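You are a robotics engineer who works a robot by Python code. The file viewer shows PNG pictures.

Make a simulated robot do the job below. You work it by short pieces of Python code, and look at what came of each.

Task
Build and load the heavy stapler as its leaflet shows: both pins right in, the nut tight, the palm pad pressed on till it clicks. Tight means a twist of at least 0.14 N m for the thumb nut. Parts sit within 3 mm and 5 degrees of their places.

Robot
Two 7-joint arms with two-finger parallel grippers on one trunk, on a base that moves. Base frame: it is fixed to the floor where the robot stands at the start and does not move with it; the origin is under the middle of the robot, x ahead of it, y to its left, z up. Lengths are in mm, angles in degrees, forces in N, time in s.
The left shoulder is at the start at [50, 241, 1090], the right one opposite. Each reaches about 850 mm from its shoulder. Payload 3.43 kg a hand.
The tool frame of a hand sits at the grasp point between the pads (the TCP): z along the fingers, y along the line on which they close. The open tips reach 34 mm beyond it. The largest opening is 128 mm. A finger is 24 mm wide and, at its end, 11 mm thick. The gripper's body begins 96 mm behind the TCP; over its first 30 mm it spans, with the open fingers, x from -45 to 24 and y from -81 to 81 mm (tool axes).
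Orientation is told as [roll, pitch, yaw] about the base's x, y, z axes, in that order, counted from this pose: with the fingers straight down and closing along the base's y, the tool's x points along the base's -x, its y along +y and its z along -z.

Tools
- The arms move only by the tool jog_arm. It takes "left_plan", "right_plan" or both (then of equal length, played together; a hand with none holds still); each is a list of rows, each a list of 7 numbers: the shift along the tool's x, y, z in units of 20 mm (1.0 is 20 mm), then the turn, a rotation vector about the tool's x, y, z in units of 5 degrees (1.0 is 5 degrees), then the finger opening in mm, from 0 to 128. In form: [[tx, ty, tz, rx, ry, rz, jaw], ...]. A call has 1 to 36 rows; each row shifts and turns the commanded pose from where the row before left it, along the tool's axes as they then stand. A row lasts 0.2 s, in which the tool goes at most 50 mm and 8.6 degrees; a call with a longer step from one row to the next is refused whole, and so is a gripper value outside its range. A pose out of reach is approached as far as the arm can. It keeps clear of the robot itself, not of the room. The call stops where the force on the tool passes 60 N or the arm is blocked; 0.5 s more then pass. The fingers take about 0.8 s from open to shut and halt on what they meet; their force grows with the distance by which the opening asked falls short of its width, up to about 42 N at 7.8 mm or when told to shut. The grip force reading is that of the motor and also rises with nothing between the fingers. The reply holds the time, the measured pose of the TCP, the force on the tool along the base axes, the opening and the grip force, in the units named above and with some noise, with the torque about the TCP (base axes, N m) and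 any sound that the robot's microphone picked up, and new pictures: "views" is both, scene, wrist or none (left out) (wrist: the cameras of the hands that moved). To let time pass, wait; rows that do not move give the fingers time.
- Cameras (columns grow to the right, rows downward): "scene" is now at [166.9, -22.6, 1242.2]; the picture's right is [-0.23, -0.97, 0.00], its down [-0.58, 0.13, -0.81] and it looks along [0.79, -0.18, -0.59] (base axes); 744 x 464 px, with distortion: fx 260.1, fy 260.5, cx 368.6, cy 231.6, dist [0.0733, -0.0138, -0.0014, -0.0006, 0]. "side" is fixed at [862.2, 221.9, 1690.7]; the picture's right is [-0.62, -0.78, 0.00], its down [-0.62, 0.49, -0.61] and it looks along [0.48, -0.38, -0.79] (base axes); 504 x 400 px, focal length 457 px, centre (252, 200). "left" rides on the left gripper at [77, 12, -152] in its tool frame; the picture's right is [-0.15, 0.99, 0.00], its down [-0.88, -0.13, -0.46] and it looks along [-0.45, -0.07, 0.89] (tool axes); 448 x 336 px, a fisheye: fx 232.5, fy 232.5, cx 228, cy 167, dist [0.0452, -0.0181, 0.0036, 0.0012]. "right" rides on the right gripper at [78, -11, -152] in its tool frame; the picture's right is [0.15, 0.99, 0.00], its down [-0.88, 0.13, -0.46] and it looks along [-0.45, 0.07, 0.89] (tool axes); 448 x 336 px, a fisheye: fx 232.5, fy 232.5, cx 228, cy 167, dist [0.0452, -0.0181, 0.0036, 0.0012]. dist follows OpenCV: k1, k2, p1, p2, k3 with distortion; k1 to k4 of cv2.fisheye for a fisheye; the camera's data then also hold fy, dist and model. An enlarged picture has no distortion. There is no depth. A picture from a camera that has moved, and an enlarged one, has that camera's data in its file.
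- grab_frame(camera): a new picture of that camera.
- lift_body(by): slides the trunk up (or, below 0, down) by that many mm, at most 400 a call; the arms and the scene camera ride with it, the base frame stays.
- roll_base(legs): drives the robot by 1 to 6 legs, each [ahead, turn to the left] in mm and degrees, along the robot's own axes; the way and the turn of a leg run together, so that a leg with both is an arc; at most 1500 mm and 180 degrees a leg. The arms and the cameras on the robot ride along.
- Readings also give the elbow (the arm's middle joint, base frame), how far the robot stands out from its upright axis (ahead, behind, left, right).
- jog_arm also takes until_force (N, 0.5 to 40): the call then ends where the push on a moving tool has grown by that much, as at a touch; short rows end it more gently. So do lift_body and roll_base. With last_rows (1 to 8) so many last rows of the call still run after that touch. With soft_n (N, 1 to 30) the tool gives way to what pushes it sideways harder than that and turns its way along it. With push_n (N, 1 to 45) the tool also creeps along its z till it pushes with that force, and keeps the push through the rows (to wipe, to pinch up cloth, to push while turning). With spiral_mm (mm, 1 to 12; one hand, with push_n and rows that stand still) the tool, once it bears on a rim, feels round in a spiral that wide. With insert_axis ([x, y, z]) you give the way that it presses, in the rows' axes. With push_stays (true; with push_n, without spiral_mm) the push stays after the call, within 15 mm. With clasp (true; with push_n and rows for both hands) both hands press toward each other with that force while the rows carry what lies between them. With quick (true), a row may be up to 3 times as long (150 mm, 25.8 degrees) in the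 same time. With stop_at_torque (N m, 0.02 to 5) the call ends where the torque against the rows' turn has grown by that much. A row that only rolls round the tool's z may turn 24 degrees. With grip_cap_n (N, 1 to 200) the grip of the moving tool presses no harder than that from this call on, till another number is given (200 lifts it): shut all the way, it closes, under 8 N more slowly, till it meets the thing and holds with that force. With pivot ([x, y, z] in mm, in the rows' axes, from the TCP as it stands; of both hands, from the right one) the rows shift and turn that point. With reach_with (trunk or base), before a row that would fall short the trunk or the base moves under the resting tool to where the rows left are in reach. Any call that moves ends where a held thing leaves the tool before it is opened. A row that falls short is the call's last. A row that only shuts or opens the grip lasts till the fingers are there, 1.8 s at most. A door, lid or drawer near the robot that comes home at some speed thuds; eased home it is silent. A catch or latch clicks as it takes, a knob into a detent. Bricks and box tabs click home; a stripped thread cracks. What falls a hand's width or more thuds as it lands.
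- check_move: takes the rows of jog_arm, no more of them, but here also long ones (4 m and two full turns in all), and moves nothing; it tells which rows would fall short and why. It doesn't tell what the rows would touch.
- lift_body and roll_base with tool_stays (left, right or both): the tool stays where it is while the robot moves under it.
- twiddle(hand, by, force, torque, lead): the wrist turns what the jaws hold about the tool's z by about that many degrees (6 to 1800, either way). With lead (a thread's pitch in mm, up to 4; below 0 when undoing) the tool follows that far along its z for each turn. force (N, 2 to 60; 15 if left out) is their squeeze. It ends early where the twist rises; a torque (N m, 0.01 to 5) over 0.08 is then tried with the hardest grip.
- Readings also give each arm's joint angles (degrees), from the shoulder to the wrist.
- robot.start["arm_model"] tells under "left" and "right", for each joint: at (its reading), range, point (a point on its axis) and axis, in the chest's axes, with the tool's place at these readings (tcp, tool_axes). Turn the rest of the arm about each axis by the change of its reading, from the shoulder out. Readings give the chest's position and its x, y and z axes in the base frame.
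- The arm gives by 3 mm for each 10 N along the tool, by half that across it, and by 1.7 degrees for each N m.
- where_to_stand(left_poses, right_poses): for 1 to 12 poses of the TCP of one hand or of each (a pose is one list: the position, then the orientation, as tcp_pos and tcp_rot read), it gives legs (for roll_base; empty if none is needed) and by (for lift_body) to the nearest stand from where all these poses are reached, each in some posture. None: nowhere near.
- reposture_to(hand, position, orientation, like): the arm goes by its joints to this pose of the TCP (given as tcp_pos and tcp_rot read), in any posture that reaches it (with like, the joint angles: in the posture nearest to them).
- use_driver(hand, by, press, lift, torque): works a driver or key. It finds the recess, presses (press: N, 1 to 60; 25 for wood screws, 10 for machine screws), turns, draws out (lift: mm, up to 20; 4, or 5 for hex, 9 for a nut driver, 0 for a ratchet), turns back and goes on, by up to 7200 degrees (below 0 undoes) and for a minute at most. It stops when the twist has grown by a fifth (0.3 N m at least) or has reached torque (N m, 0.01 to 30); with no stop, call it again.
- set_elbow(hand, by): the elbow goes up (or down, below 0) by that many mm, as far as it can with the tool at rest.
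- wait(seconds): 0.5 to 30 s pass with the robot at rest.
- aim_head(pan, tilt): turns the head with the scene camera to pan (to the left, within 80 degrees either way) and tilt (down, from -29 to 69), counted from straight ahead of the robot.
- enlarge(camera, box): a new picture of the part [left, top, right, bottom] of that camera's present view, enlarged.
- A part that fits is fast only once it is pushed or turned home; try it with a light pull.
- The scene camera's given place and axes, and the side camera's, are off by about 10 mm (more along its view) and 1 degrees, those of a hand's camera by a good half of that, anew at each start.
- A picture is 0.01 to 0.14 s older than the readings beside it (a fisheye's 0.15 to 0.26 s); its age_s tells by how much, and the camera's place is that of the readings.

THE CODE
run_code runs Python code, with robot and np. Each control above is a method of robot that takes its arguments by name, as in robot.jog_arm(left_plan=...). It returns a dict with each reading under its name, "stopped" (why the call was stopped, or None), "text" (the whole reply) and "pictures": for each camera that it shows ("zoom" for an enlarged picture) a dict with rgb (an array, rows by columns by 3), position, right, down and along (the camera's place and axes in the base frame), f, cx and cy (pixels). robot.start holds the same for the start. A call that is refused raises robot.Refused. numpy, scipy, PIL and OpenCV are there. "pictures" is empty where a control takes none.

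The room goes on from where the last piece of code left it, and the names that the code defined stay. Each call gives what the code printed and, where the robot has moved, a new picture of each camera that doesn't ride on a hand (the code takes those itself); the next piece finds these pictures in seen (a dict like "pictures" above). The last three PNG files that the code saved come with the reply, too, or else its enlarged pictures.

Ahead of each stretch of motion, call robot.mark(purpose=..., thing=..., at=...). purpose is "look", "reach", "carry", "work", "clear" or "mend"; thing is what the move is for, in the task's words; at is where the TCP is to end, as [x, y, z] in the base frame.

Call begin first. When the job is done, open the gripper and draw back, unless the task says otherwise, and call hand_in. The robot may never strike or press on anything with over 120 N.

Request:
begin()

```text
The code runs in /workdir/runs/start0.
clock: 0.0
left_tcp_pos: [433.8, 230.6, 1048.2]
left_tcp_rot: [0.0, 0.1, 0.0]
left_wrist_force: [0.1, 0.1, 0.1]
left_torque: [-0.04, -0.01, 0.02]
left_opening: 127.9
left_finger_force: 0.0
left_joint angles: [103.9, 45.3, -72.7, 97.9, 104.7, -115.0, 57.5]
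left_elbow: [274.5, 447.1, 1152.8]
right_tcp_pos: [348.3, -131.9, 1147.6]
right_tcp_rot: [0.2, -0.1, -0.1]
right_wrist_force: [0.6, -0.7, 0.0]
right_torque: [0.01, 0.03, 0.01]
right_opening: 128.0
right_finger_force: 0.1
right_joint angles: [123.2, 32.0, -75.3, 97.6, -54.5, 115.2, -102.2]
right_elbow: [275.5, -389.6, 1244.5]
trunk travel left (down, up): [-262.0, 139.0]
robot x, y, heading: [0.1, -0.4, 0.0]
stands out: [482.0, 280.0, 517.0, 455.0]
chest position: [0.3, -0.0, 1089.3]
chest axes: [[1.0, 0.0, 0.0], [0.0, 1.0, 0.0], [0.0, 0.0, 1.0]]
head pan, tilt: [-13.2, 36.3]
at 0 s; pictures: scene, side
```

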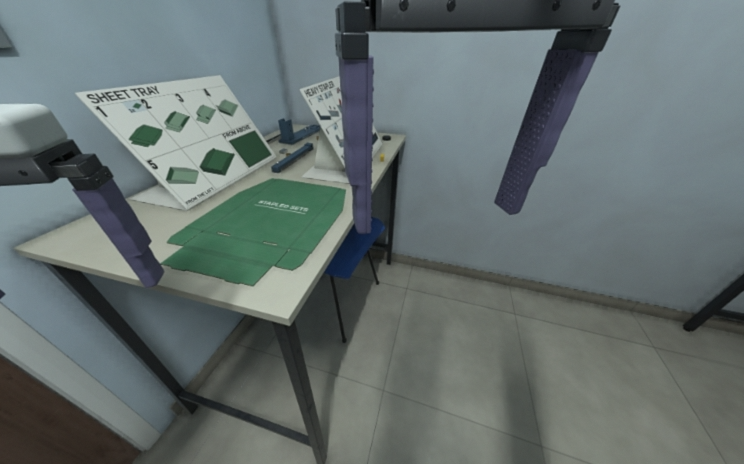

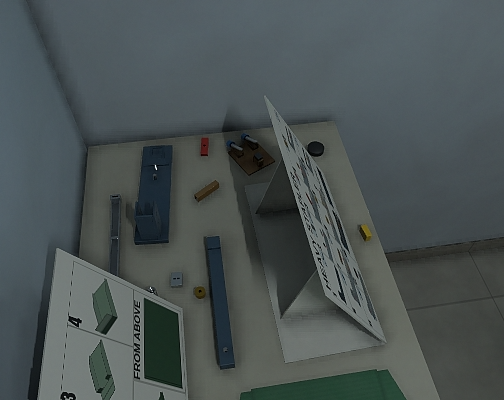

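```python
from PIL import Image
import cv2, json
print(robot.start.keys())
def save(p,name):
    Image.fromarray(p['rgb']).save(name)
r=robot.enlarge(camera='side',box=[90,100,300,270]); save(r['pictures']['zoom'],'a.png'); print(r['text']); print(r['pictures']['zoom']['rgb'].shape)
r=robot.enlarge(camera='side',box=[90,220,300,390]); save(r['pictures']['zoom'],'b.png')
r=robot.enlarge(camera='scene',box=[250,60,430,200]); save(r['pictures']['zoom'],'c.png')
print({k:v for k,v in r['pictures']['zoom'].items() if k!='rgb'})
print(robot.start['arm_model'])
```

```text
dict_keys(['stopped', 'text', 'clock', 'left_tcp_pos', 'left_tcp_rot', 'left_wrist_force', 'left_torque', 'left_opening', 'left_finger_force', 'left_joint angles', 'left_elbow', 'right_tcp_pos', 'right_tcp_rot', 'right_wrist_force', 'right_torque', 'right_opening', 'right_finger_force', 'right_joint angles', 'right_elbow', 'trunk travel left (down, up)', 'robot x, y, heading', 'stands out', 'chest position', 'chest axes', 'head pan, tilt', 'pictures', 'arm_model'])
2.35 times; it has an f, cx and cy of its own
(400, 504, 3)
{'position': array([ 166.9,  -22.6, 1242.2]), 'right': array([-0.2276, -0.9738,  0.    ]), 'down': array([-0.5759,  0.1346, -0.8063]), 'along': array([ 0.7852, -0.1835, -0.5914]), 'f': 889.0, 'cx': 467.0, 'cy': 567.7, 'age_s': 0.074}
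{'left': {'at': [103.86, 45.26, -72.7, 97.9, 104.68, -115.04, 57.54], 'range': [[-66.0, 170.0], [-23.0, 147.0], [-147.0, 147.0], [2.0, 144.0], [-164.0, 164.0], [-115.0, 115.0], [-172.0, 172.0]], 'point': [[50.0, 176.7, 0.0], [50.0, 241.1, 0.0], [113.6, 307.2, 15.7], [273.6, 447.9, 61.3], [335.5, 386.9, 106.6], [435.0, 231.2, 193.0], [435.0, 231.1, 138.0]], 'axis': [[0.0, -1.0, 0.0], [-0.2396, 0.0, 0.9709], [-0.6833, -0.7104, -0.1686], [0.4339, -0.2093, -0.8763], [-0.4877, 0.7633, -0.4237], [-0.8428, -0.5382, 0.0004], [0.0001, 0.0006, 1.0]], 'slides': [False, False, False, False, False, False, False], 'tcp': [435.0, 231.0, -43.0], 'tool_axes': [[-1.0, -0.0018, 0.0001], [-0.0018, 1.0, -0.0006], [-0.0001, -0.0006, -1.0]]}, 'right': {'at': [123.23, 31.97, -75.32, 97.6, -54.45, 115.16, -102.25], 'range': [[-66.0, 170.0], [-23.0, 147.0], [-147.0, 147.0], [2.0, 144.0], [-164.0, 164.0], [-115.0, 115.0], [-172.0, 172.0]], 'point': [[50.0, -176.8, 0.0], [50.0, -241.2, 0.0], [116.0, -290.4, 43.2], [275.8, -388.9, 154.0], [309.2, -312.4, 205.4], [348.6, -132.2, 292.5], [348.6, -132.1, 237.5]], 'axis': [[0.0, -1.0, 0.0], [0.5479, 0.0, -0.8365], [0.7096, -0.5295, 0.4648], [-0.6423, -0.2149, 0.7357], [0.1933, 0.8835, 0.4268], [-0.9769, 0.2138, -0.0002], [0.0006, 0.0017, -1.0]], 'slides': [False, False, False, False, False, False, False], 'tcp': [348.7, -131.8, 56.5], 'tool_axes': [[-1.0, 0.0017, -0.0005], [0.0017, 1.0, 0.0017], [0.0006, 0.0017, -1.0]]}}
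at 0 s; pictures: a.png, b.png, c.png
```

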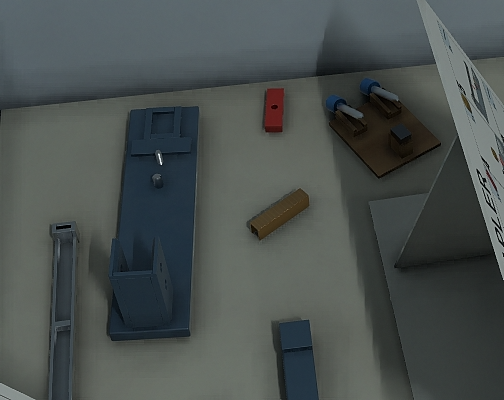

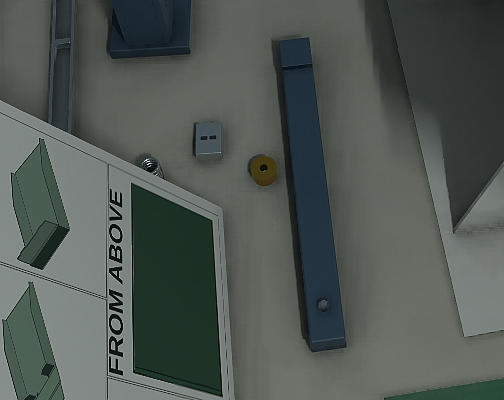

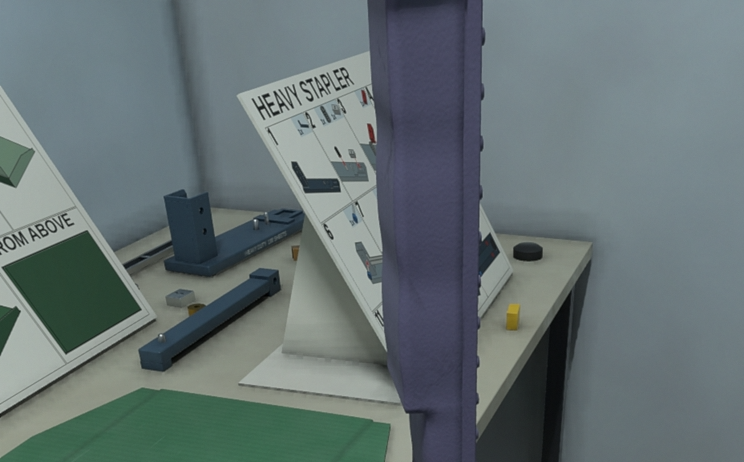

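```python
def ray(p,u,v):
    f=p.get('f'); fy=p.get('fy',f)
    K=np.array([[f,0,p['cx']],[0,fy,p['cy']],[0,0,1.]])
    d=p.get('dist')
    pt=np.array([[[u,v]]],float)
    if d is None: x,y=(u-p['cx'])/f,(v-p['cy'])/fy
    elif 'fish' in str(p.get('model')): x,y=cv2.fisheye.undistortPoints(pt,K,np.array(d,float)[:4])[0,0]
    else: x,y=cv2.undistortPoints(pt,K,np.array(d,float))[0,0]
    r=x*np.array(p['right'])+y*np.array(p['down'])+np.array(p['along'])
    return np.array(p['position'],float), r/np.linalg.norm(r)
def onz(p,u,v,z):
    o,r=ray(p,u,v); return o+r*(z-o[2])/r[2]
def tri(*obs):
    A=np.zeros((3,3));b=np.zeros(3);rs=[]
    for p,u,v in obs:
        o,r=ray(p,u,v);M=np.eye(3)-np.outer(r,r);A+=M;b+=M@o;rs.append((o,M))
    X=np.linalg.solve(A,b)
    return X,[round(float(np.linalg.norm(M@(X-o))),1) for o,M in rs]
def proj(p,X):
    X=np.atleast_2d(np.array(X,float))-np.array(p['position'])
    c=np.stack([X@np.array(p['right']),X@np.array(p['down']),X@np.array(p['along'])],1)
    f=p['f'];fy=p.get('fy',f);K=np.array([[f,0,p['cx']],[0,fy,p['cy']],[0,0,1.]]);d=p.get('dist')
    if d is None: return np.stack([c[:,0]/c[:,2]*f+p['cx'],c[:,1]/c[:,2]*fy+p['cy']],1)
    if 'fish' in str(p.get('model')): return cv2.fisheye.projectPoints(c[None],np.zeros(3),np.zeros(3),K,np.array(d,float)[:4])[0][0]
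    return cv2.projectPoints(c,np.zeros(3),np.zeros(3),K,np.array(d,float))[0][:,0]
np.set_printoptions(precision=1,suppress=True,linewidth=150)
S0=robot.start['pictures']['scene'];D0=robot.start['pictures']['side']
print({k:v for k,v in S0.items() if k!='rgb'})
print(tri((S0,405,135),(D0,332,122)))
print(tri((S0,386,138),(D0,316,149)))
print(tri((S0,302,177),(D0,285,362)))
z=tri((S0,302,177),(D0,285,362))[0][2]
for uv in [(14,249),(290,322),(405,135)]: print(onz(S0,*uv,z))
for uv in [(88,146),(332,122),(440,400),(157,147),(152,243),(285,362),(385,343),(245,186),(250,155),(116,196),(205,147),(207,190),(177,280),(200,292),(212,237),(228,368)]: print(uv,onz(D0,*uv,z))
print('floor')
for uv in [(389,264),(345,341),(378,283),(410,265),(690,322),(690,329),(744,320),(187,411),(150,450)]: print(uv,onz(S0,*uv,0))
```

```text
{'position': array([ 166.9,  -22.6, 1242.2]), 'right': array([-0.2, -1. ,  0. ]), 'down': array([-0.6,  0.1, -0.8]), 'along': array([ 0.8, -0.2, -0.6]), 'f': 260.1, 'cx': 368.6, 'cy': 231.6, 'fy': 260.5, 'dist': array([ 0.1, -0. , -0. , -0. ,  0. ]), 'model': 'radial', 'age_s': 0.074}
(array([1440.7, -509.6,  852.4]), [2.0, 2.0])
(array([1387.2, -396.7,  863. ]), [4.3, 4.3])
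(array([1037.9,    7.7,  859.3]), [2.1, 2.1])
[783.3 603.  859.3]
[456.3  44.8 859.3]
[1414.5 -498.   859.3]
(88, 146) [1757.8   39.   859.3]
(332, 122) [1436.5 -506.2  859.3]
(440, 400) [ 823.6 -160.2  859.3]
(157, 147) [1646.1  -95.7  859.3]
(152, 243) [1406.8   62.1  859.3]
(285, 362) [1038.4    5.5  859.3]
(385, 343) [ 949.4 -162.2  859.3]
(245, 186) [1407.2 -191.   859.3]
(250, 155) [1478.1 -262.2  859.3]
(116, 196) [1569.6   60.9  859.3]
(205, 147) [1570.6 -190.5  859.3]
(207, 190) [1453.1 -114.1  859.3]
(177, 280) [1298.9   68.3  859.3]
(200, 292) [1248.    47.   859.3]
(212, 237) [1339.2  -47.3  859.3]
(228, 368) [1093.9   92.3  859.3]
floor
(389, 264) [1416.7 -459.2    0. ]
(345, 341) [926.5 -76.7   0. ]
(378, 283) [1265.7 -340.7    0. ]
(410, 265) [1374.8 -596.5    0. ]
(690, 322) [  656.2 -1857.6     0. ]
(690, 329) [  624.7 -1810.      0. ]
(744, 320) [  609.7 -2133.      0. ]
(187, 411) [786.3 587.8   0. ]
(150, 450) [685.1 674.6   0. ]
at 0 s; pictures: none, as the robot has not moved
```

```python
print('leaflet top-left',tri((S0,300,89),(D0,331,297)))
print('sheet leaflet top-right',tri((S0,220,75),(D0,56,248)))
for name,P in [('base rear',[1430,45,900]),('base front',[1610,-75,890]),('pins',[1490,-250,890]),('mag',[1500,100,870]),('lever',[1220,20,870])]:
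  for hand in ['left','right']:
    try:
        r=robot.where_to_stand(**{hand+'_poses':[P+[0,0,60]]}); print(name,hand,r['text'])
    except Exception as e: print(e)
r=robot.enlarge(camera='side',box=[240,80,420,360]); save(r['pictures']['zoom'],'a.png')
r=robot.enlarge(camera='side',box=[195,120,285,190]); save(r['pictures']['zoom'],'b.png')
r=robot.enlarge(camera='side',box=[110,135,200,205]); save(r['pictures']['zoom'],'c.png')
```

```text
leaflet top-left (array([1008.6,  -28.3, 1125. ]), [2.2, 2.2])
sheet leaflet top-right (array([1311.6,  227.3, 1125. ]), [1.1, 1.1])
base rear left legs: [[0.0, -26.6], [1006.2, 0.0], [0.0, -3.4]]
by: 0.0
base rear right legs: [[0.0, -26.6], [838.5, 0.0], [0.0, 116.6]]
by: 0.0
base front left legs: [[0.0, -28.3], [1107.4, 0.0], [0.0, -1.7]]
by: 0.0
base front right legs: [[0.0, -28.3], [1107.4, 0.0], [0.0, 118.3]]
by: 0.0
pins left legs: [[0.0, -28.3], [1107.4, 0.0], [0.0, 28.3]]
by: 0.0
pins right legs: [[0.0, -24.4], [906.2, 0.0], [0.0, 84.4]]
by: 0.0
mag left legs: [[0.0, -26.6], [1006.2, 0.0], [0.0, -3.4]]
by: 0.0
mag right legs: None
by: None
lever left legs: [[0.0, -26.6], [838.5, 0.0], [0.0, 26.6]]
by: 0.0
lever right legs: [[0.0, -26.6], [670.8, 0.0], [0.0, 116.6]]
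by: 0.0
at 0 s; pictures: scene, side, a.png, b.png, c.png
```

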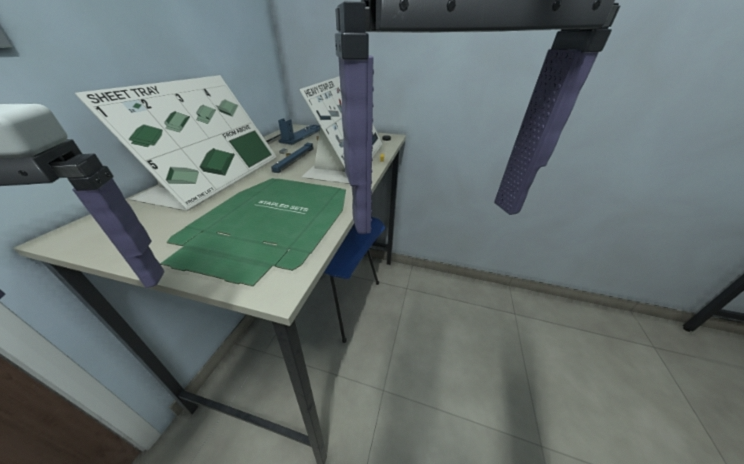

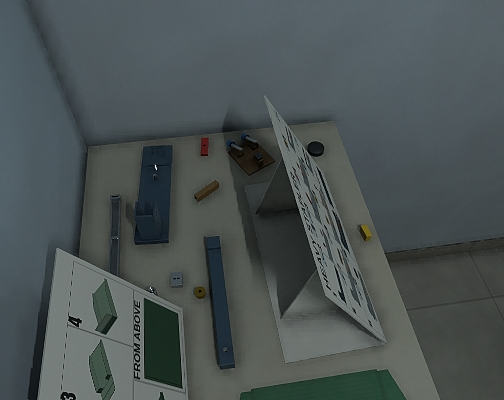

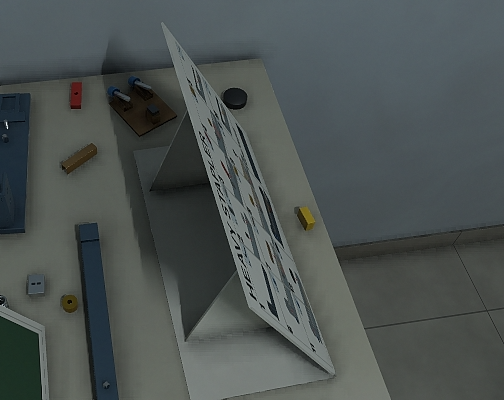

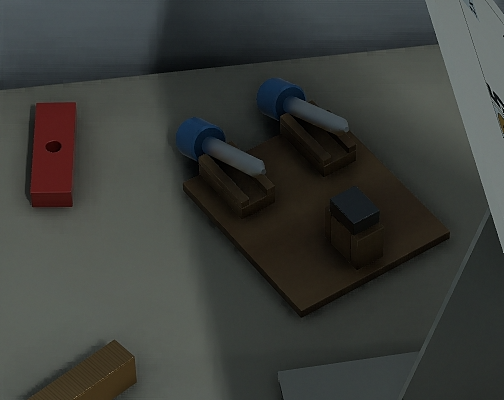

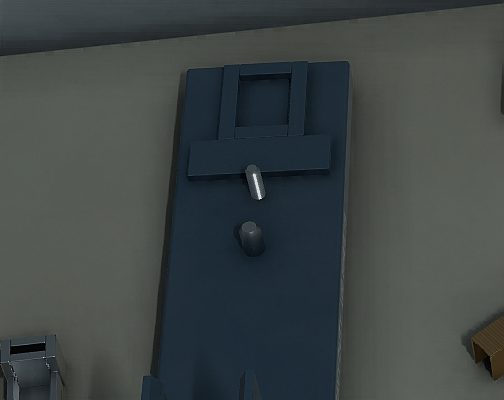

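```python
TL=np.array([1008.6,-28.3,1125.]);TR=onz(D0,265,96,1125);BL=onz(D0,385,342,862)
print(TR,BL,np.linalg.norm(TR-TL),np.linalg.norm(BL-TL))
def mosaic(cam,boxes,P0,Pu,Pv,W,H):
    uu,vv=np.meshgrid(np.linspace(0,1,W),np.linspace(0,1,H))
    X=P0+uu.reshape(-1,1)*(Pu-P0)+vv.reshape(-1,1)*(Pv-P0)
    acc=np.zeros((H,W,3));wt=np.zeros((H,W,1))
    for b in boxes:
        p=robot.enlarge(camera=cam,box=[int(x) for x in b])['pictures']['zoom']
        q=proj(p,X).reshape(H,W,2).astype(np.float32)
        h,w=p['rgb'].shape[:2]
        m=((q[...,0]>2)&(q[...,0]<w-3)&(q[...,1]>2)&(q[...,1]<h-3))[...,None]
        acc+=m*cv2.remap(p['rgb'],q[...,0],q[...,1],cv2.INTER_CUBIC);wt+=m
    return (acc/np.maximum(wt,1)).astype(np.uint8)
boxes=[]
for t in np.linspace(0,1,9):
    cx=280+t*(355-280);cy=120+t*(315-120);boxes.append([cx-42,cy-33,cx+42,cy+33])
im=mosaic('side',boxes,TL,TR,BL,1260,900)
Image.fromarray(np.clip(im*1.8,0,255).astype(np.uint8)).save('a.png')
```

```text
[1383.6 -224.8 1125. ] [ 950.3 -162.4  862. ] 423.3179910847526 300.9147034066794
at 0 s; pictures: a.png
```

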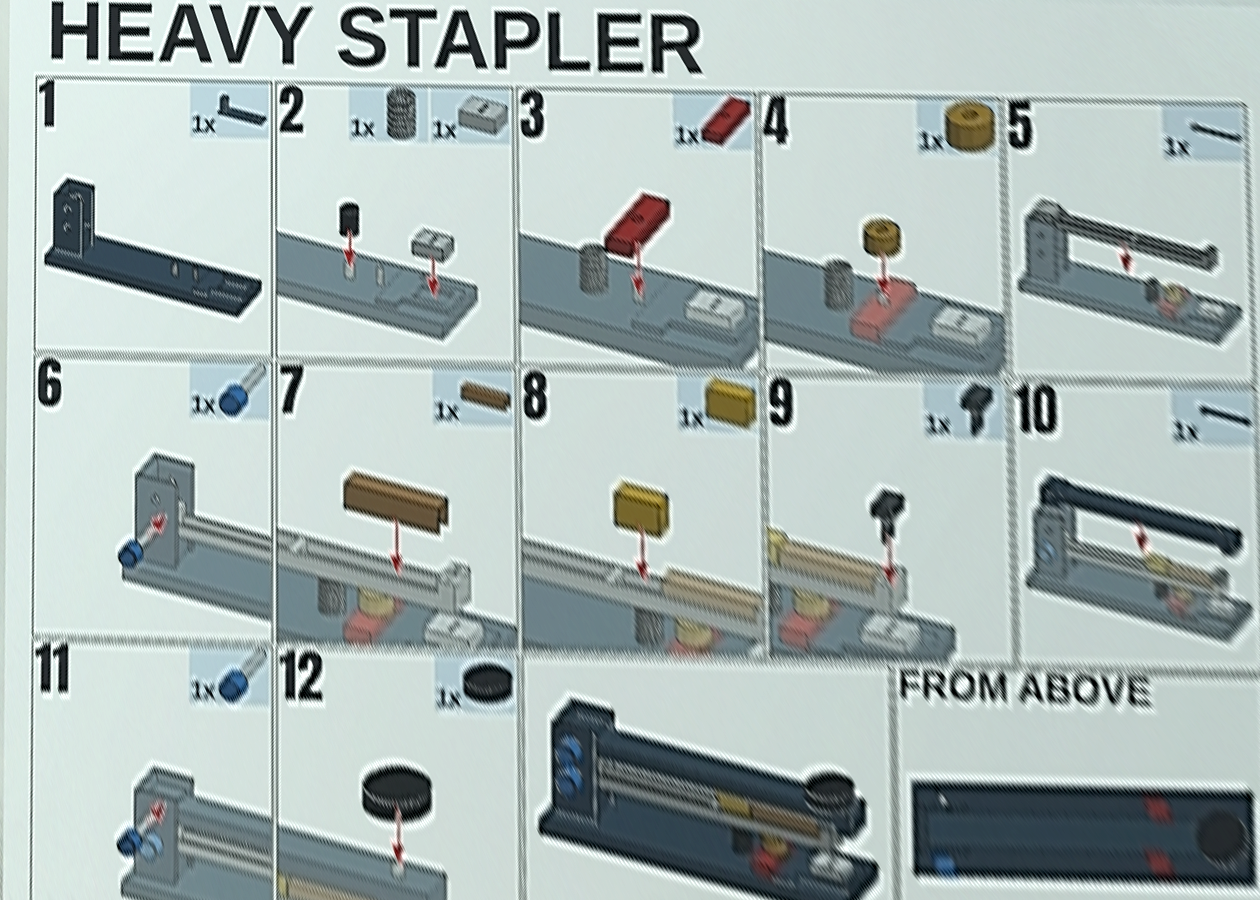

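```python
pr=robot.grab_frame(camera='right')['pictures']['right'];pl=robot.grab_frame(camera='left')['pictures']['left']
Image.fromarray(np.hstack([pl['rgb'],pr['rgb']])).resize((1792,672),Image.LANCZOS).save('a.png')
print({k:v for k,v in pl.items() if k!='rgb'})
r=robot.enlarge(camera='scene',box=[240,170,480,400]); save(r['pictures']['zoom'],'b.png'); Zs=r['pictures']['zoom']
print(robot.check_move(left_plan=[[0,0,-3,0,0,0,100]]))
```

```text
{'position': array([ 357.2,  242.7, 1199.2]), 'right': array([ 0.1,  1. , -0. ]), 'down': array([ 0.9, -0.1,  0.5]), 'along': array([ 0.5, -0.1, -0.9]), 'f': 232.5, 'cx': 228.0, 'cy': 167.0, 'fy': 232.5, 'dist': array([ 0., -0.,  0.,  0.]), 'model': 'fisheye', 'age_s': 0.175}
{'stopped': None, 'text': 'every row is in reach', 'every row is in reach': '', 'pictures': {}}
at 0 s; pictures: scene, side, a.png, b.png
```

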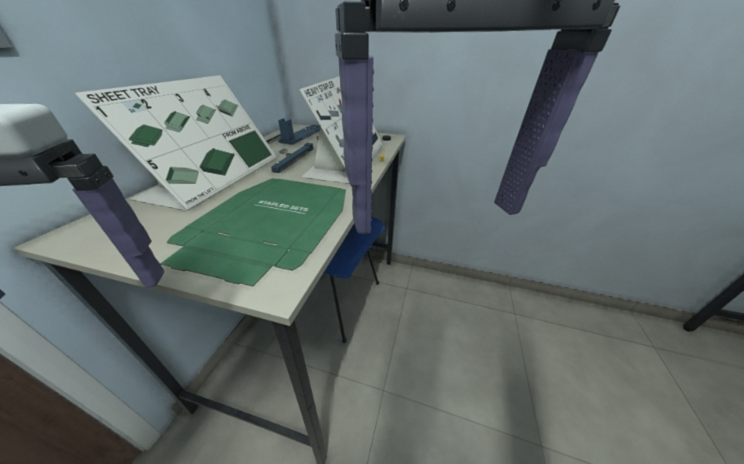

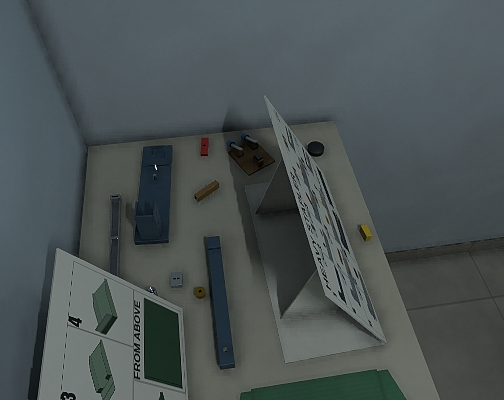

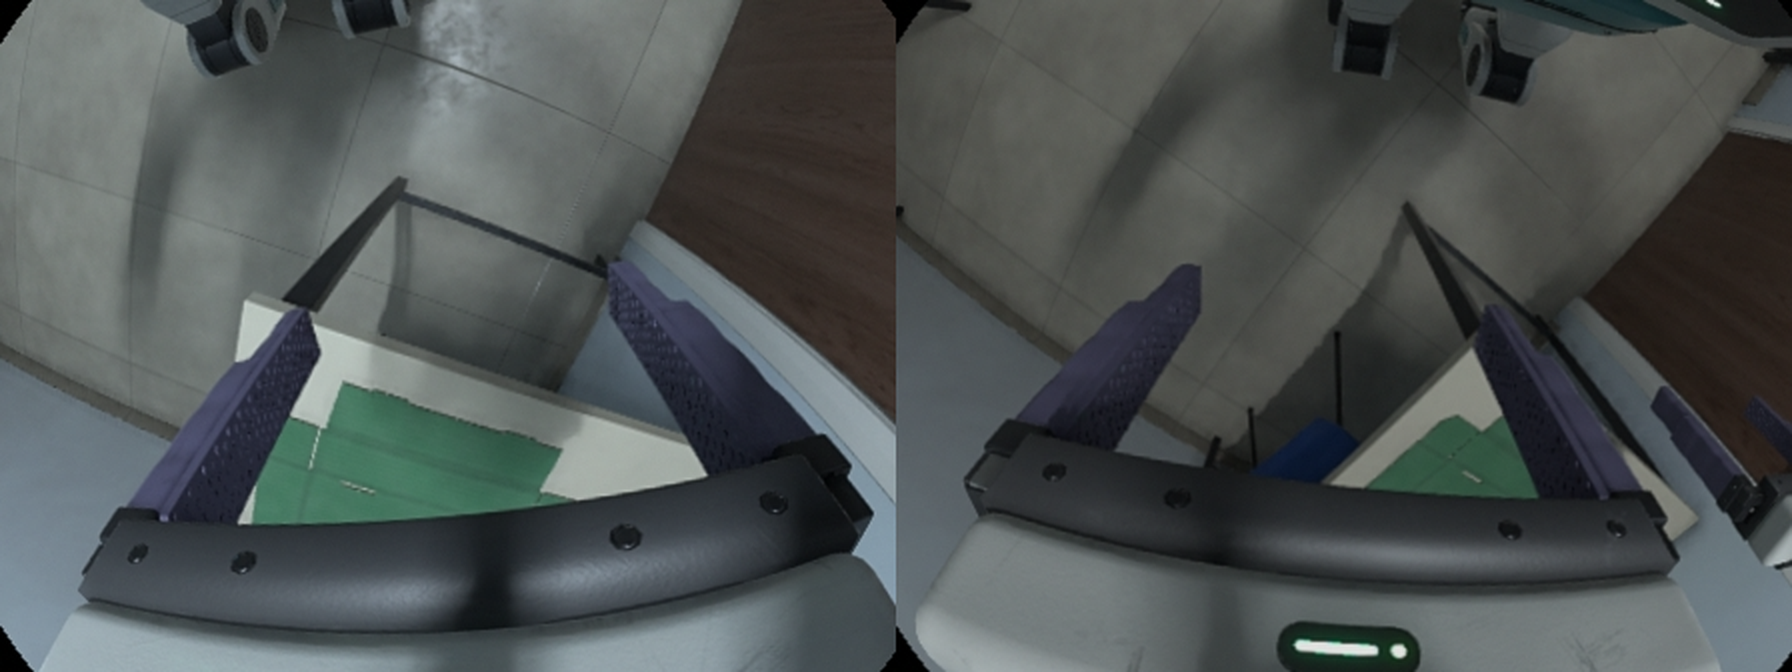

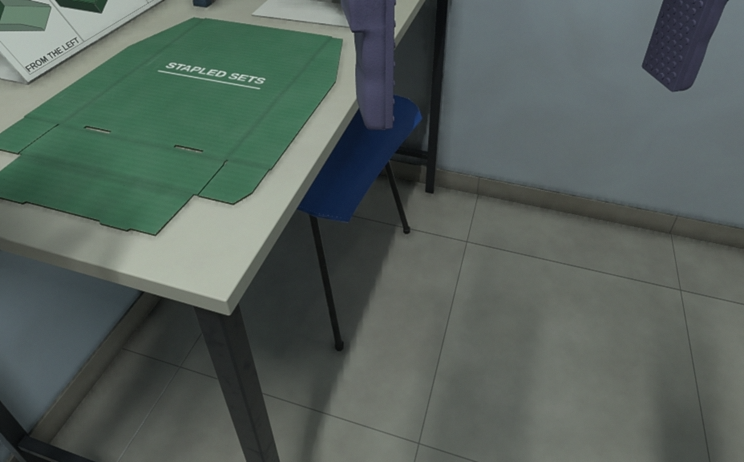

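```python
from scipy.spatial.transform import Rotation as Rot
from scipy.optimize import least_squares
np.set_printoptions(precision=2,suppress=True,linewidth=150)
TH=np.radians(-29.5);O=np.array([456.,45.,0]);RT=Rot.from_euler('z',TH).as_matrix()
def T(P): return (np.array(P,float)-O)@RT
def B(P): return np.array(P,float)@RT.T+O
for uv in [(190,40),(215,78),(262,62),(285,20),(335,30),(410,20),(140,3)]: print('L',uv,onz(pl,uv[0]/2,uv[1]/2,50))
for uv in [(1333,68),(1393,78),(1462,50),(1470,92),(1525,105),(1537,55)]: print('R',uv,onz(pr,(uv[0]-896)/2,uv[1]/2,50))
print('leg',T(onz(pl,200,90,0)),T(onz(pr,(1407-896)/2,102,0)))
print('stool legs',T(onz(Zs,339,349,0)),T(onz(Zs,407,232,0)),T(onz(pr,(1337-896)/2,334/2,0)),T(onz(pr,(1250-896)/2,409/2,0)))
print('far leg',T(onz(Zs,430,192,0)))
X,e=tri((Zs,349,221),(pr,(1320-896)/2,419/2));print('seat corner',T(X),e)
print('seat far',T(onz(Zs,422,115,X[2])))
X,e=tri((Zs,230,302),(pl,123,147));print('table corner',T(X),e)
print('wall',T(onz(Zs,477,195,0)),T(onz(Zs,672,234,0)),T(onz(D0,400,261,0)),T(onz(D0,500,245,0)))
```

```text
L (190, 40) [  15.96 -388.23   50.  ]
L (215, 78) [ 137.99 -337.41   50.  ]
L (262, 62) [ 135.97 -202.78   50.  ]
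L (285, 20) [  47.97 -125.43   50.  ]
L (335, 30) [105.68  -8.54  50.  ]
L (410, 20) [119.02 169.01  50.  ]
L (140, 3) [-145.47 -522.82   50.  ]
R (1333, 68) [ 164.57 -207.87   50.  ]
R (1393, 78) [167.54 -53.89  50.  ]
R (1462, 50) [ 59.48 108.57  50.  ]
R (1470, 92) [164.78 148.92  50.  ]
R (1525, 105) [163.73 303.68  50.  ]
R (1537, 55) [ 21.21 309.94  50.  ]
leg [28.21 50.51  0.  ] [39.12 22.79  0.  ]
stool legs [462.42 128.01   0.  ] [887.16  63.7    0.  ] [487.37 114.75   0.  ] [911.12  50.26   0.  ]
far leg [1081.93   34.97    0.  ]
seat corner [525.78 106.09 401.24] [0.7, 0.7]
seat far [953.46  47.14 401.24]
table corner [ 10.28   6.44 852.62] [0.7, 0.7]
wall [1112.   -119.04    0.  ] [1109.13 -722.29    0.  ] [1134.7  -418.98    0.  ] [1142.63 -876.02    0.  ]
at 0 s; pictures: none, as the robot has not moved
```

```python
AM=robot.start['arm_model']
def fk(q,hand='left'):
    m=AM[hand];R=np.eye(3);t=np.zeros(3);pts=[]
    for i in range(7):
        p=np.array(m['point'][i]);a=np.array(m['axis'][i]);a=a/np.linalg.norm(a)
        pts.append(R@p+t)
        Ri=Rot.from_rotvec(a*np.radians(q[i]-m['at'][i])).as_matrix()
        t=R@(p-Ri@p)+t;R=R@Ri
    return R@np.array(m['tcp'])+t,R@np.array(m['tool_axes']).T,np.array(pts)
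R0=np.diag([-1.,1,-1])
def rpy2R(r): return Rot.from_euler('xyz',r,degrees=True).as_matrix()@R0
def R2rpy(R): return Rot.from_matrix(R@R0).as_euler('xyz',degrees=True)
def ik(P,R,q0,hand='left',ez=None):
    lo,hi=np.array(AM[hand]['range']).T
    def f(q):
        p,r,pts=fk(q,hand)
        e=[*(p-P),*(Rot.from_matrix(r@R.T).as_rotvec()*300),*((q-q0)*0.002)]
        if ez is not None: e.append((pts[3][2]-ez)*0.05)
        return e
    s=least_squares(f,np.clip(q0,lo+.01,hi-.01),bounds=(lo,hi))
    return s.x,np.linalg.norm(s.fun[:6])
print(fk([0,0,0,2,0,0,0]));print(fk([0,10,0,20,0,0,0],'right'))
def leafclear(pts):  # pts in table frame; distance of arm axis from leaflet board
    S=np.vstack([np.linspace(pts[1],pts[3],15),np.linspace(pts[3],pts[5],15)])
    a,b,c=T(TL),T(TR),T(BL);e1=(b-a);e2=(c-a)
    s=np.clip((S-a)@e1/(e1@e1),0,1);t=np.clip((S-a)@e2/(e2@e2),0,1)
    return np.linalg.norm(S-(a+s[:,None]*e1+t[:,None]*e2),axis=1).min()
print(T(TL),T(TR),T(BL))
tg={'spring':(690,490,895),'nut':(686,395,892),'pocket':(1075,470,910),'red':(1084,349,890),'mag':(835,566,892),'lever':(670,357,892),'stap':(944,356,890),'pin':(1070,250,910),'drv':(1010,225,915),'pinin':(850,420,940),'pad':(1027,78,892)}
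for u0,w0,hd in [(750,-230,0),(750,-230,15),(680,-230,0),(800,-230,15)]:
    print(u0,w0,hd)
    Rc=Rot.from_euler('z',hd,degrees=True).as_matrix();C=np.array([u0,w0,1228.])
    for k,P in tg.items():
        out=[]
        for ez in [-40,60]:
            q,e=ik(Rc.T@(np.array(P)-C),Rc.T@R0,np.array(AM['left']['at']),ez=ez)
            pts=fk(q)[2]@Rc.T+C
            out.append(f"{np.round(q).astype(int)} e{e:.0f} el{np.round(pts[3]).astype(int)} cl{leafclear(pts):.0f}")
        print(' ',k,*out)
```

```text
(array([  68.85,  241.23, -846.33]), array([[-1.  , -0.  ,  0.03],
       [-0.  ,  1.  ,  0.  ],
       [-0.04,  0.  , -1.  ]]), array([[  50.  ,  176.7 ,    0.  ],
       [  50.  ,  241.1 ,    0.  ],
       [  50.01,  241.1 ,  -93.06],
       [  70.01,  241.12, -310.03],
       [  53.39,  241.21, -406.62],
       [  60.51,  241.25, -610.47],
       [  62.5 ,  241.22, -665.44]]))
(array([ 234.47, -383.72, -808.05]), array([[-0.94, -0.  ,  0.34],
       [-0.06,  0.98, -0.16],
       [-0.34, -0.17, -0.93]]), array([[  50.  , -176.8 ,    0.  ],
       [  50.  , -241.2 ,    0.  ],
       [  49.97, -257.32,  -91.56],
       [  69.99, -295.07, -305.31],
       [  84.06, -311.84, -400.86],
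       [ 153.77, -345.16, -589.65],
       [ 172.58, -354.17, -640.54]]))
[ 517.05  208.32 1125.  ] [ 940.15  221.94 1125.  ] [532.4  62.9 862. ]
750 -230 0
  spring [  99  142 -105   77   85  -79  -63] e0 el[ 573  219 1188] cl64 [  70  134 -115   77  115  -57  -67] e0 el[ 607  247 1288] cl150
  nut [  67  147 -115  102  104  -50  -54] e1 el[ 566  195 1316] cl128 [  67  147 -116  103  105  -50  -54] e0 el[ 566  195 1318] cl128
  pocket [ -2  83  -3  63  86 -82 -27] e0 el[ 819  319 1188] cl76 [ 128   88 -147   63  100  -73  -27] e0 el[ 828  321 1228] cl103
  red [ 133   97 -147   92   85  -76   -2] e0 el[ 794  320 1199] cl84 [-13 104 -21  92 105 -56  -4] e0 el[ 833  314 1288] cl137
  mag [ 108  113 -116   52   90  -78  -59] e0 el[ 702  303 1188] cl75 [ 14 105 -88  52 160 -54 -77] e0 el[ 786  316 1287] cl141
  lever [  54  147 -121  110  113  -35  -58] e1 el[ 591  194 1367] cl121 [  54  147 -121  110  114  -35  -59] e0 el[ 592  194 1368] cl121
  stap [ 102  122 -115  109   79  -79  -10] e0 el[ 659  285 1188] cl73 [ 59 116 -93 109  94 -57  -9] e0 el[ 697  298 1288] cl128
  pin [ 133  100 -143  113   79  -83   17] e0 el[ 780  319 1188] cl69 [  4 103 -30 113  92 -62  19] e0 el[ 813  316 1288] cl96
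  drv [ 111  109 -122  127   77  -84   20] e0 el[ 724  310 1188] cl41 [ 42 107 -67 127  86 -63  23] e0 el[ 757  313 1288] cl59
  pinin [ 100  134 -101  102   82  -88  -31] e0 el[ 603  248 1188] cl69 [ 71 131 -96 102  99 -67 -31] e0 el[ 622  259 1288] cl148
  pad [ 46  81 -69 138  69 -80  57] e0 el[ 852  315 1188] cl38 [ 119   76 -147  138   73  -66   62] e0 el[ 883  309 1255] cl74
750 -230 15
  spring [ 103  122 -111   82   85  -79  -53] e0 el[ 528  243 1188] cl68 [ 58 116 -98  82 112 -57 -56] e0 el[ 563  267 1288] cl146
  nut [  99  136 -110  107   80  -79  -41] e0 el[ 479  186 1188] cl55 [  69  129 -104  107   95  -57  -40] e0 el[ 506  215 1288] cl125
  pocket [ 75  61 -81  48  87 -82 -28] e0 el[ 823  311 1188] cl75 [ 105   54 -147   48  129  -65  -34] e0 el[ 854  301 1261] cl126
  red [ 72  67 -84  80  85 -78  -2] e0 el[ 791  319 1188] cl76 [ 113   58 -147   80  112  -57   -5] e0 el[ 831  307 1282] cl133
  mag [  1  83 -10  51  91 -78 -53] e0 el[ 676  318 1188] cl77 [ 118   87 -147   51  110  -69  -55] e0 el[ 689  323 1227] cl103
  lever [  98  143 -110  115   78  -79  -41] e0 el[ 459  151 1188] cl44 [  72  136 -107  115   90  -58  -38] e0 el[ 482  185 1288] cl102
  stap [ 131   94 -147  103   83  -75   -4] e0 el[ 657  316 1207] cl90 [-16 104 -15 103  97 -57  -4] e0 el[ 694  318 1288] cl132
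  pin [ 70  69 -81 102  81 -83  18] e0 el[ 781  321 1188] cl70 [ 117   61 -142  102   98  -61   18] e0 el[ 812  311 1288] cl95
  drv [ 56  78 -67 117  79 -84  23] e0 el[ 728  324 1188] cl43 [ 126   72 -147  117   90  -65   25] e0 el[ 755  322 1278] cl58
  pinin [ 112  110 -114  100   82  -88  -23] e0 el[ 583  283 1188] cl73 [ 48 109 -71 100  99 -67 -24] e0 el[ 603  290 1288] cl143
  pad [ 78  58 -98 126  74 -79  54] e0 el[ 840  306 1188] cl40 [ 110   49 -135  126   83  -58   59] e0 el[ 879  285 1288] cl93
680 -230 0
  spring [ 100  135 -107   81   85  -79  -53] e0 el[ 528  243 1188] cl68 [  68  128 -110   81  113  -57  -56] e0 el[ 564  267 1288] cl146
  nut [  91  147 -108  106   84  -73  -40] e0 el[ 480  196 1219] cl80 [  73  142 -110  106   95  -57  -40] e0 el[ 505  216 1288] cl125
  pocket [ 64  73 -69  44  88 -82 -30] e0 el[ 829  303 1188] cl74 [ 107   69 -147   44  126  -68  -35] e0 el[ 852  296 1249] cl118
  red [ 50  80 -61  78  86 -78  -3] e0 el[ 792  313 1188] cl75 [ 119   75 -147   78  104  -63   -5] e0 el[ 816  308 1256] cl122
  mag [ 118  105 -127   48   91  -78  -54] e0 el[ 680  315 1188] cl76 [-22 104 -54  48 164 -56 -73] e0 el[ 763  316 1278] cl135
  lever [  70  147 -112  114   94  -53  -38] e1 el[ 493  195 1308] cl111 [  69  147 -112  114   94  -52  -38] e0 el[ 494  195 1310] cl111
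  stap [ 110  109 -122  101   81  -79   -5] e0 el[ 653  310 1188] cl75 [ 37 106 -70 101  98 -57  -5] e0 el[ 694  314 1288] cl131
  pin [ 39  81 -48 100  82 -82  16] e0 el[ 780  315 1188] cl68 [ 126   79 -147  100   93  -68   17] e0 el[ 798  313 1257] cl85
  drv [ 135   95 -147  115   81  -80   23] e0 el[ 730  321 1204] cl45 [ -8 103 -16 115  92 -63  24] e0 el[ 758  315 1288] cl59
  pinin [ 103  123 -104   98   82  -88  -24] e0 el[ 583  282 1188] cl73 [ 65 120 -89  98 100 -67 -24] e0 el[ 604  289 1288] cl143
  pad [ 68  73 -87 124  75 -79  53] e0 el[ 834  301 1188] cl40 [ 119   62 -146  124   84  -58   57] e0 el[ 873  280 1288] cl94
800 -230 15
  spring [ 101  126 -109   80   85  -79  -60] e0 el[ 560  225 1188] cl65 [  62  120 -103   80  113  -57  -64] e0 el[ 594  252 1288] cl148
  nut [  98  142 -108  105   80  -79  -50] e0 el[ 512  157 1188] cl48 [  71  135 -107  105   96  -57  -49] e0 el[ 536  190 1288] cl116
  pocket [ 67  72 -73  62  86 -82 -26] e0 el[ 816  322 1188] cl76 [ 113   65 -147   62  118  -64  -30] e0 el[ 845  318 1267] cl128
  red [ 61  76 -74  90  83 -79  -1] e0 el[ 791  324 1188] cl77 [ 119   69 -147   90  101  -60   -2] e0 el[ 822  321 1271] cl130
  mag [ 136   99 -145   54   90  -78  -57] e0 el[ 691  309 1188] cl75 [-34 108 -32  54 153 -55 -73] e0 el[ 768  320 1287] cl140
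  lever [  90  147 -109  112   82  -73  -49] e0 el[ 497  130 1220] cl58 [  73  142 -110  112   92  -58  -48] e0 el[ 515  155 1288] cl93
  stap [ 116  105 -129  109   79  -79   -8] e0 el[ 656  295 1188] cl74 [ 23 104 -54 109  94 -57  -7] e0 el[ 695  307 1288] cl130
  pin [ 57  78 -69 111  80 -83  18] e0 el[ 782  324 1188] cl71 [ 124   71 -147  111   92  -64   20] e0 el[ 809  322 1278] cl94
  drv [  2  83 -15 125  77 -84  22] e0 el[ 727  318 1188] cl42 [ 130   87 -147  125   82  -75   24] e0 el[ 738  323 1234] cl51
  pinin [ 106  118 -107  103   82  -88  -29] e0 el[ 596  259 1188] cl70 [ 60 116 -83 103  98 -68 -29] e0 el[ 616  269 1288] cl146
  pad [ 75  65 -98 135  70 -80  58] e0 el[ 854  316 1188] cl38 [ 113   54 -140  135   76  -59   64] e0 el[ 900  299 1288] cl93
at 0 s; pictures: none, as the robot has not moved
```

```python
ST=dict(robot.start)
def upd(r,show=True):
    ST.update({k:v for k,v in r.items() if k not in('pictures',)})
    if show:
        R=RT.T@rpy2R(ST['left_tcp_rot'])
        print('t',ST['clock'],'stop',r['stopped'],'| P',T(ST['left_tcp_pos']),'rpy',R2rpy(R),'F',np.array(ST['left_wrist_force'])@RT,'M',np.array(ST['left_torque'])@RT,'open',ST['left_opening'],ST['left_finger_force'],'\n   q',ST['left_joint angles'],'elbow',T(ST['left_elbow']),'cl %.0f'%leafclear(armpts()))
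        for l in r['text'].split('\n'):
            if l.split(':')[0] not in robot.start: print('   >>',l)
    return r
def armpts(q=None):
    q=ST['left_joint angles'] if q is None else q
    return T(fk(q)[2]@np.array(ST['chest axes'])+np.array(ST['chest position']))
robot.mark(purpose='reach',thing='stapler parts behind the leaflet',at=[434,231,1187])
upd(robot.lift_body(by=139))
print(ST['chest position'],ST['trunk travel left (down, up)'],ST['stands out'])
for q in ([-15,7,0,25,-45,10,-45],[-15,7,0,25,0,10,-90],[-10,7,0,20,0,0,-90]):
    p,R,pts=fk(q,'right');print(p,R2rpy(R),pts[3])
```

```text
t 2.3 stop None | P [-110.19  151.71 1185.9 ] rpy [ 0.   0.1 29.6] F [-0.54  0.96 -0.2 ] M [0.03 0.02 0.  ] open 127.9 0.0 
   q [103.8, 45.3, -72.7, 98.0, 104.6, -115.0, 57.6] elbow [-355.35  260.72 1290.5 ] cl 696
[0.3, -0.2, 1229.4] [-401.0, 0.0] [482.0, 280.0, 517.0, 455.0]
[  90.99 -308.6  -825.09] [-16.87  -0.11  93.46] [ -10.33 -279.01 -302.4 ]
[ 103.66 -336.73 -819.64] [-19.89   6.77  91.83] [ -10.33 -279.01 -302.4 ]
[  90.26 -341.24 -834.06] [-9.92  6.9  91.23] [  16.25 -279.01 -306.51]
at 2 s; pictures: scene, side
```

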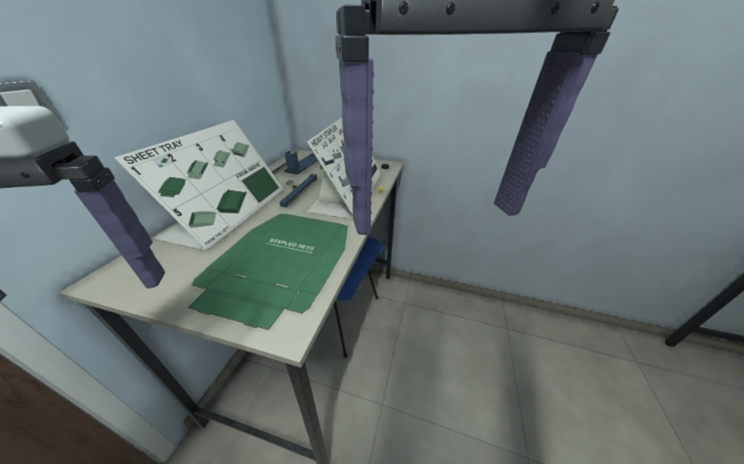

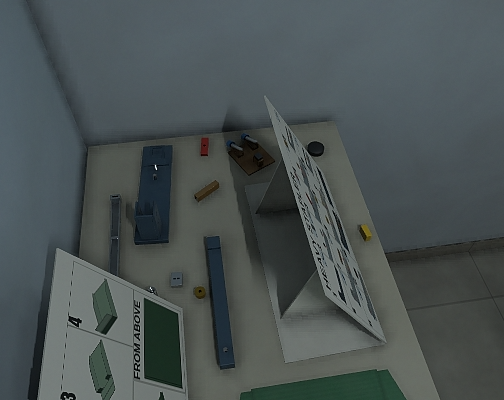

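```python
q=[-15,8,0,25,-45,10,-45]
p,R,pts=fk(q,'right');P=p+np.array(ST['chest position'])
robot.mark(purpose='clear',thing='right arm, tucked clear of the wall',at=P.round().tolist())
r=upd(robot.reposture_to(hand='right',position=P.tolist(),orientation=R2rpy(R).tolist(),like=q))
print(ST['right_joint angles'],ST['stands out'])
def basepose():
    x,y,h=ST['robot x, y, heading'];return np.array([*T([x,y,0])[:2],h-np.degrees(TH)])
robot.mark(purpose='reach',thing='stapler parts',at=B([890,-65,1186]).round().tolist())
r=upd(robot.roll_base(legs=[[0,-31],[830,0]]))
print(basepose(),ST['stands out'])
```

```text
t 10.8 stop None | P [-110.05  151.67 1188.1 ] rpy [ 0.   0.1 29.5] F [-0.11  0.4   0.2 ] M [-0.04 -0.    0.03] open 127.9 0.0 
   q [103.8, 45.2, -72.7, 97.9, 104.7, -115.0, 57.6] elbow [-358.04  258.16 1288.3 ] cl 696
[-14.9, 9.0, -3.8, 24.9, -37.9, 9.7, -48.3] [482.0, 280.0, 517.0, 424.0]
t 17.0 stop None | P [ 895.72  -67.01 1186.3 ] rpy [ 0.   0.  -1.3] F [0.23 0.82 0.3 ] M [-0.01  0.03  0.02] open 127.9 0.0 
   q [103.8, 45.3, -72.6, 98.0, 104.6, -115.0, 57.5] elbow [ 741.82  154.64 1290.2 ] cl 177
[ 452.68 -287.34   -1.4 ] [482.0, 280.0, 518.0, 424.0]
at 17 s; pictures: scene, side
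```

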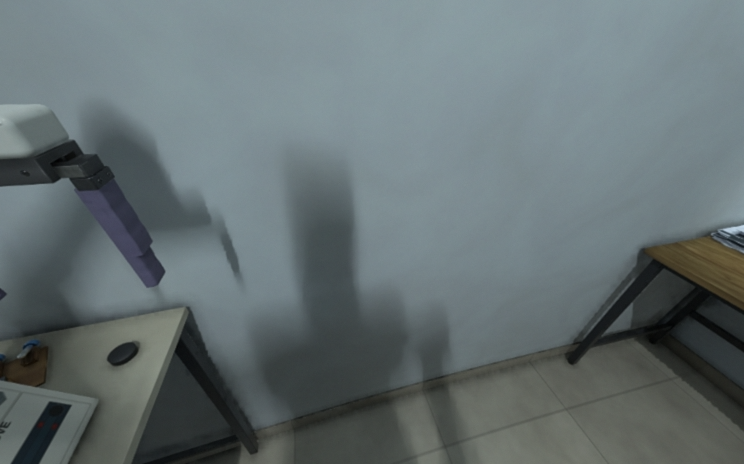

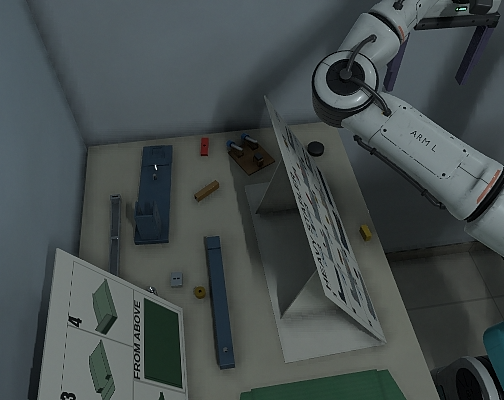

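```python
robot.mark(purpose='look',thing='leaflet',at=ST['left_tcp_pos'])
r=upd(robot.aim_head(pan=55,tilt=38));S1=r['pictures']['scene'];print(T(S1['position']))
c=proj(S1,[TL,TR,BL,BL+TR-TL]);print(c)
x0,y0=c.min(0)-15;x1,y1=c.max(0)+15
boxes=[[x,y,x+124,y+77] for x in np.arange(x0,x1-20,100) for y in np.arange(y0,y1-10,60)]
e1=TR-TL;e2=BL-TL;P0=TL-0.05*e1-0.05*e2
LF=mosaic('scene',boxes,P0,P0+1.1*e1,P0+1.12*e2,2200,1560)
Image.fromarray(LF[100:720]).save('a.png');Image.fromarray(LF[560:1160]).save('b.png');Image.fromarray(LF[960:]).save('c.png')
```

```text
t 18.8 stop None | P [ 895.72  -67.01 1186.4 ] rpy [ 0.   0.  -1.3] F [-0.31  0.75 -0.6 ] M [-0.01  0.02  0.  ] open 127.9 0.1 
   q [103.8, 45.3, -72.6, 98.0, 104.6, -115.1, 57.5] elbow [ 741.82  154.64 1290.2 ] cl 177
[ 583.7  -209.42 1378.3 ]
[[157.69 243.77]
 [381.09 168.15]
 [250.59 400.2 ]
 [418.1  281.68]]
Traceback (most recent call last):
  File "code10", line 8, in <module>
    LF=mosaic('scene',boxes,P0,P0+1.1*e1,P0+1.12*e2,2200,1560)
  File "code4", line 9, in mosaic
    p=robot.enlarge(camera=cam,box=[int(x) for x in b])['pictures']['zoom']
      ~~~~~~~~~~~~~^^^^^^^^^^^^^^^^^^^^^^^^^^^^^^^^^^^^
Refused: 470 is not a number from 0 to 464
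at 19 s; pictures: scene, side, 040_zoom.png, 041_zoom.png, 042_zoom.png
```

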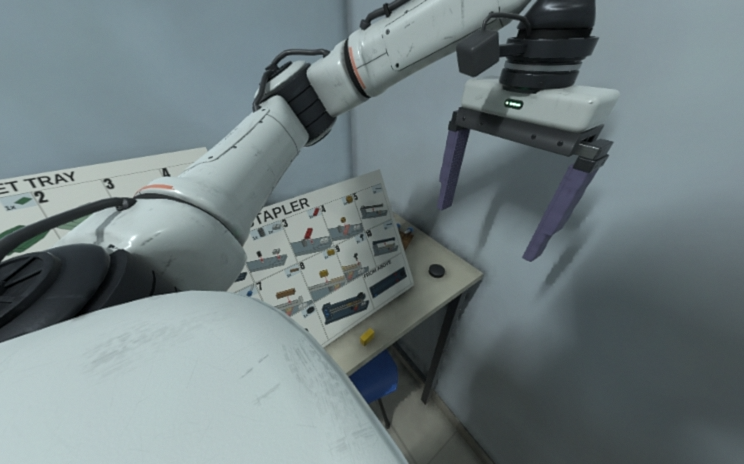

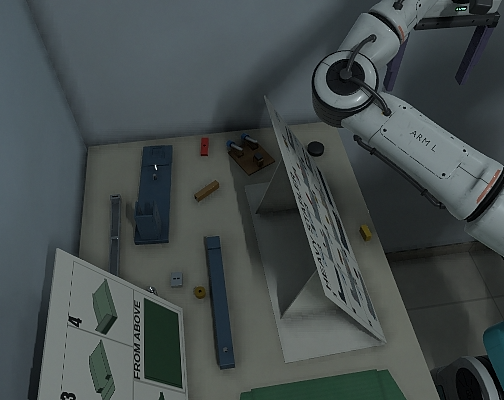

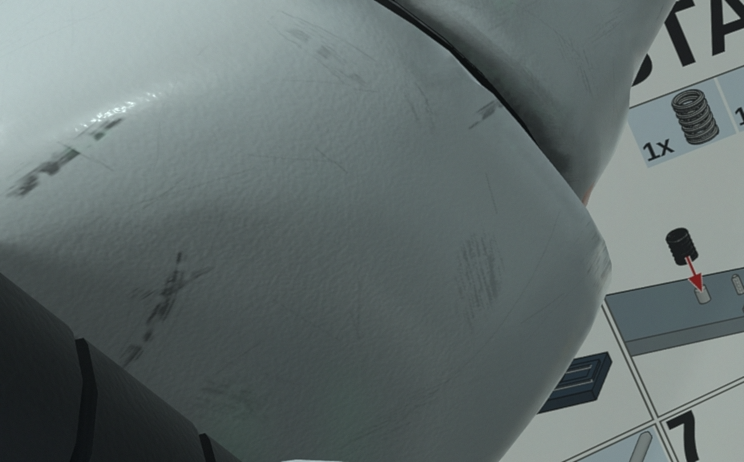

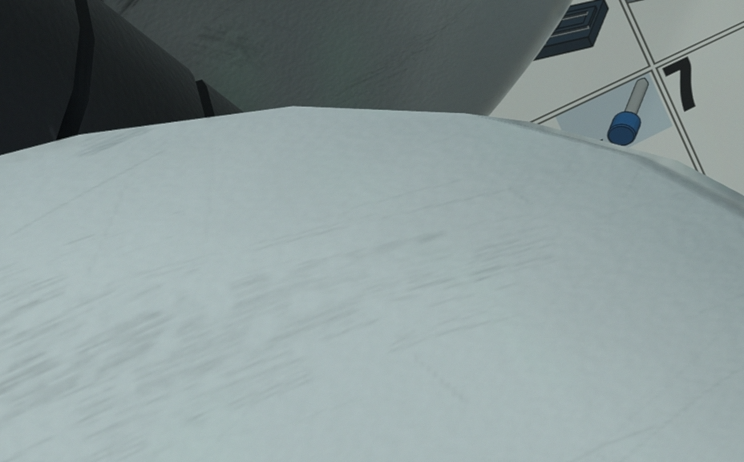

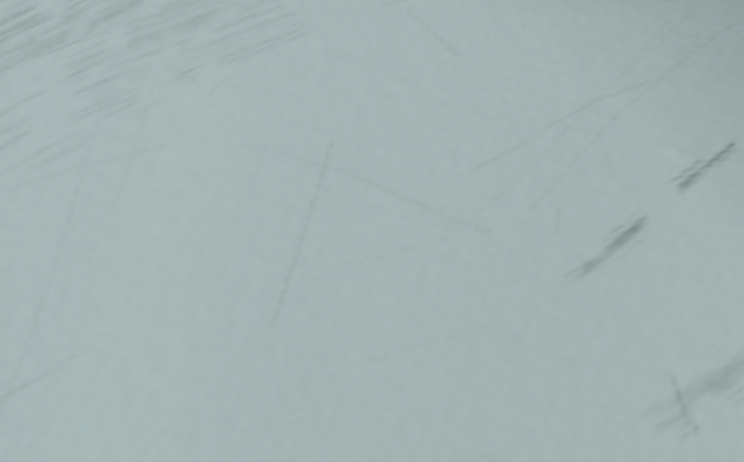

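```python
boxes=[[x,y,x+124,y+77] for x in [215,300] for y in [160,220,280]]
LF=mosaic('scene',boxes,P0,P0+1.1*e1,P0+1.14*e2,2200,1580)
Image.fromarray(LF[130:700,450:]).save('a.png');Image.fromarray(LF[600:1200,450:]).save('b.png');Image.fromarray(LF[1030:,450:]).save('c.png')
```

```text
at 19 s; pictures: a.png, b.png, c.png
```

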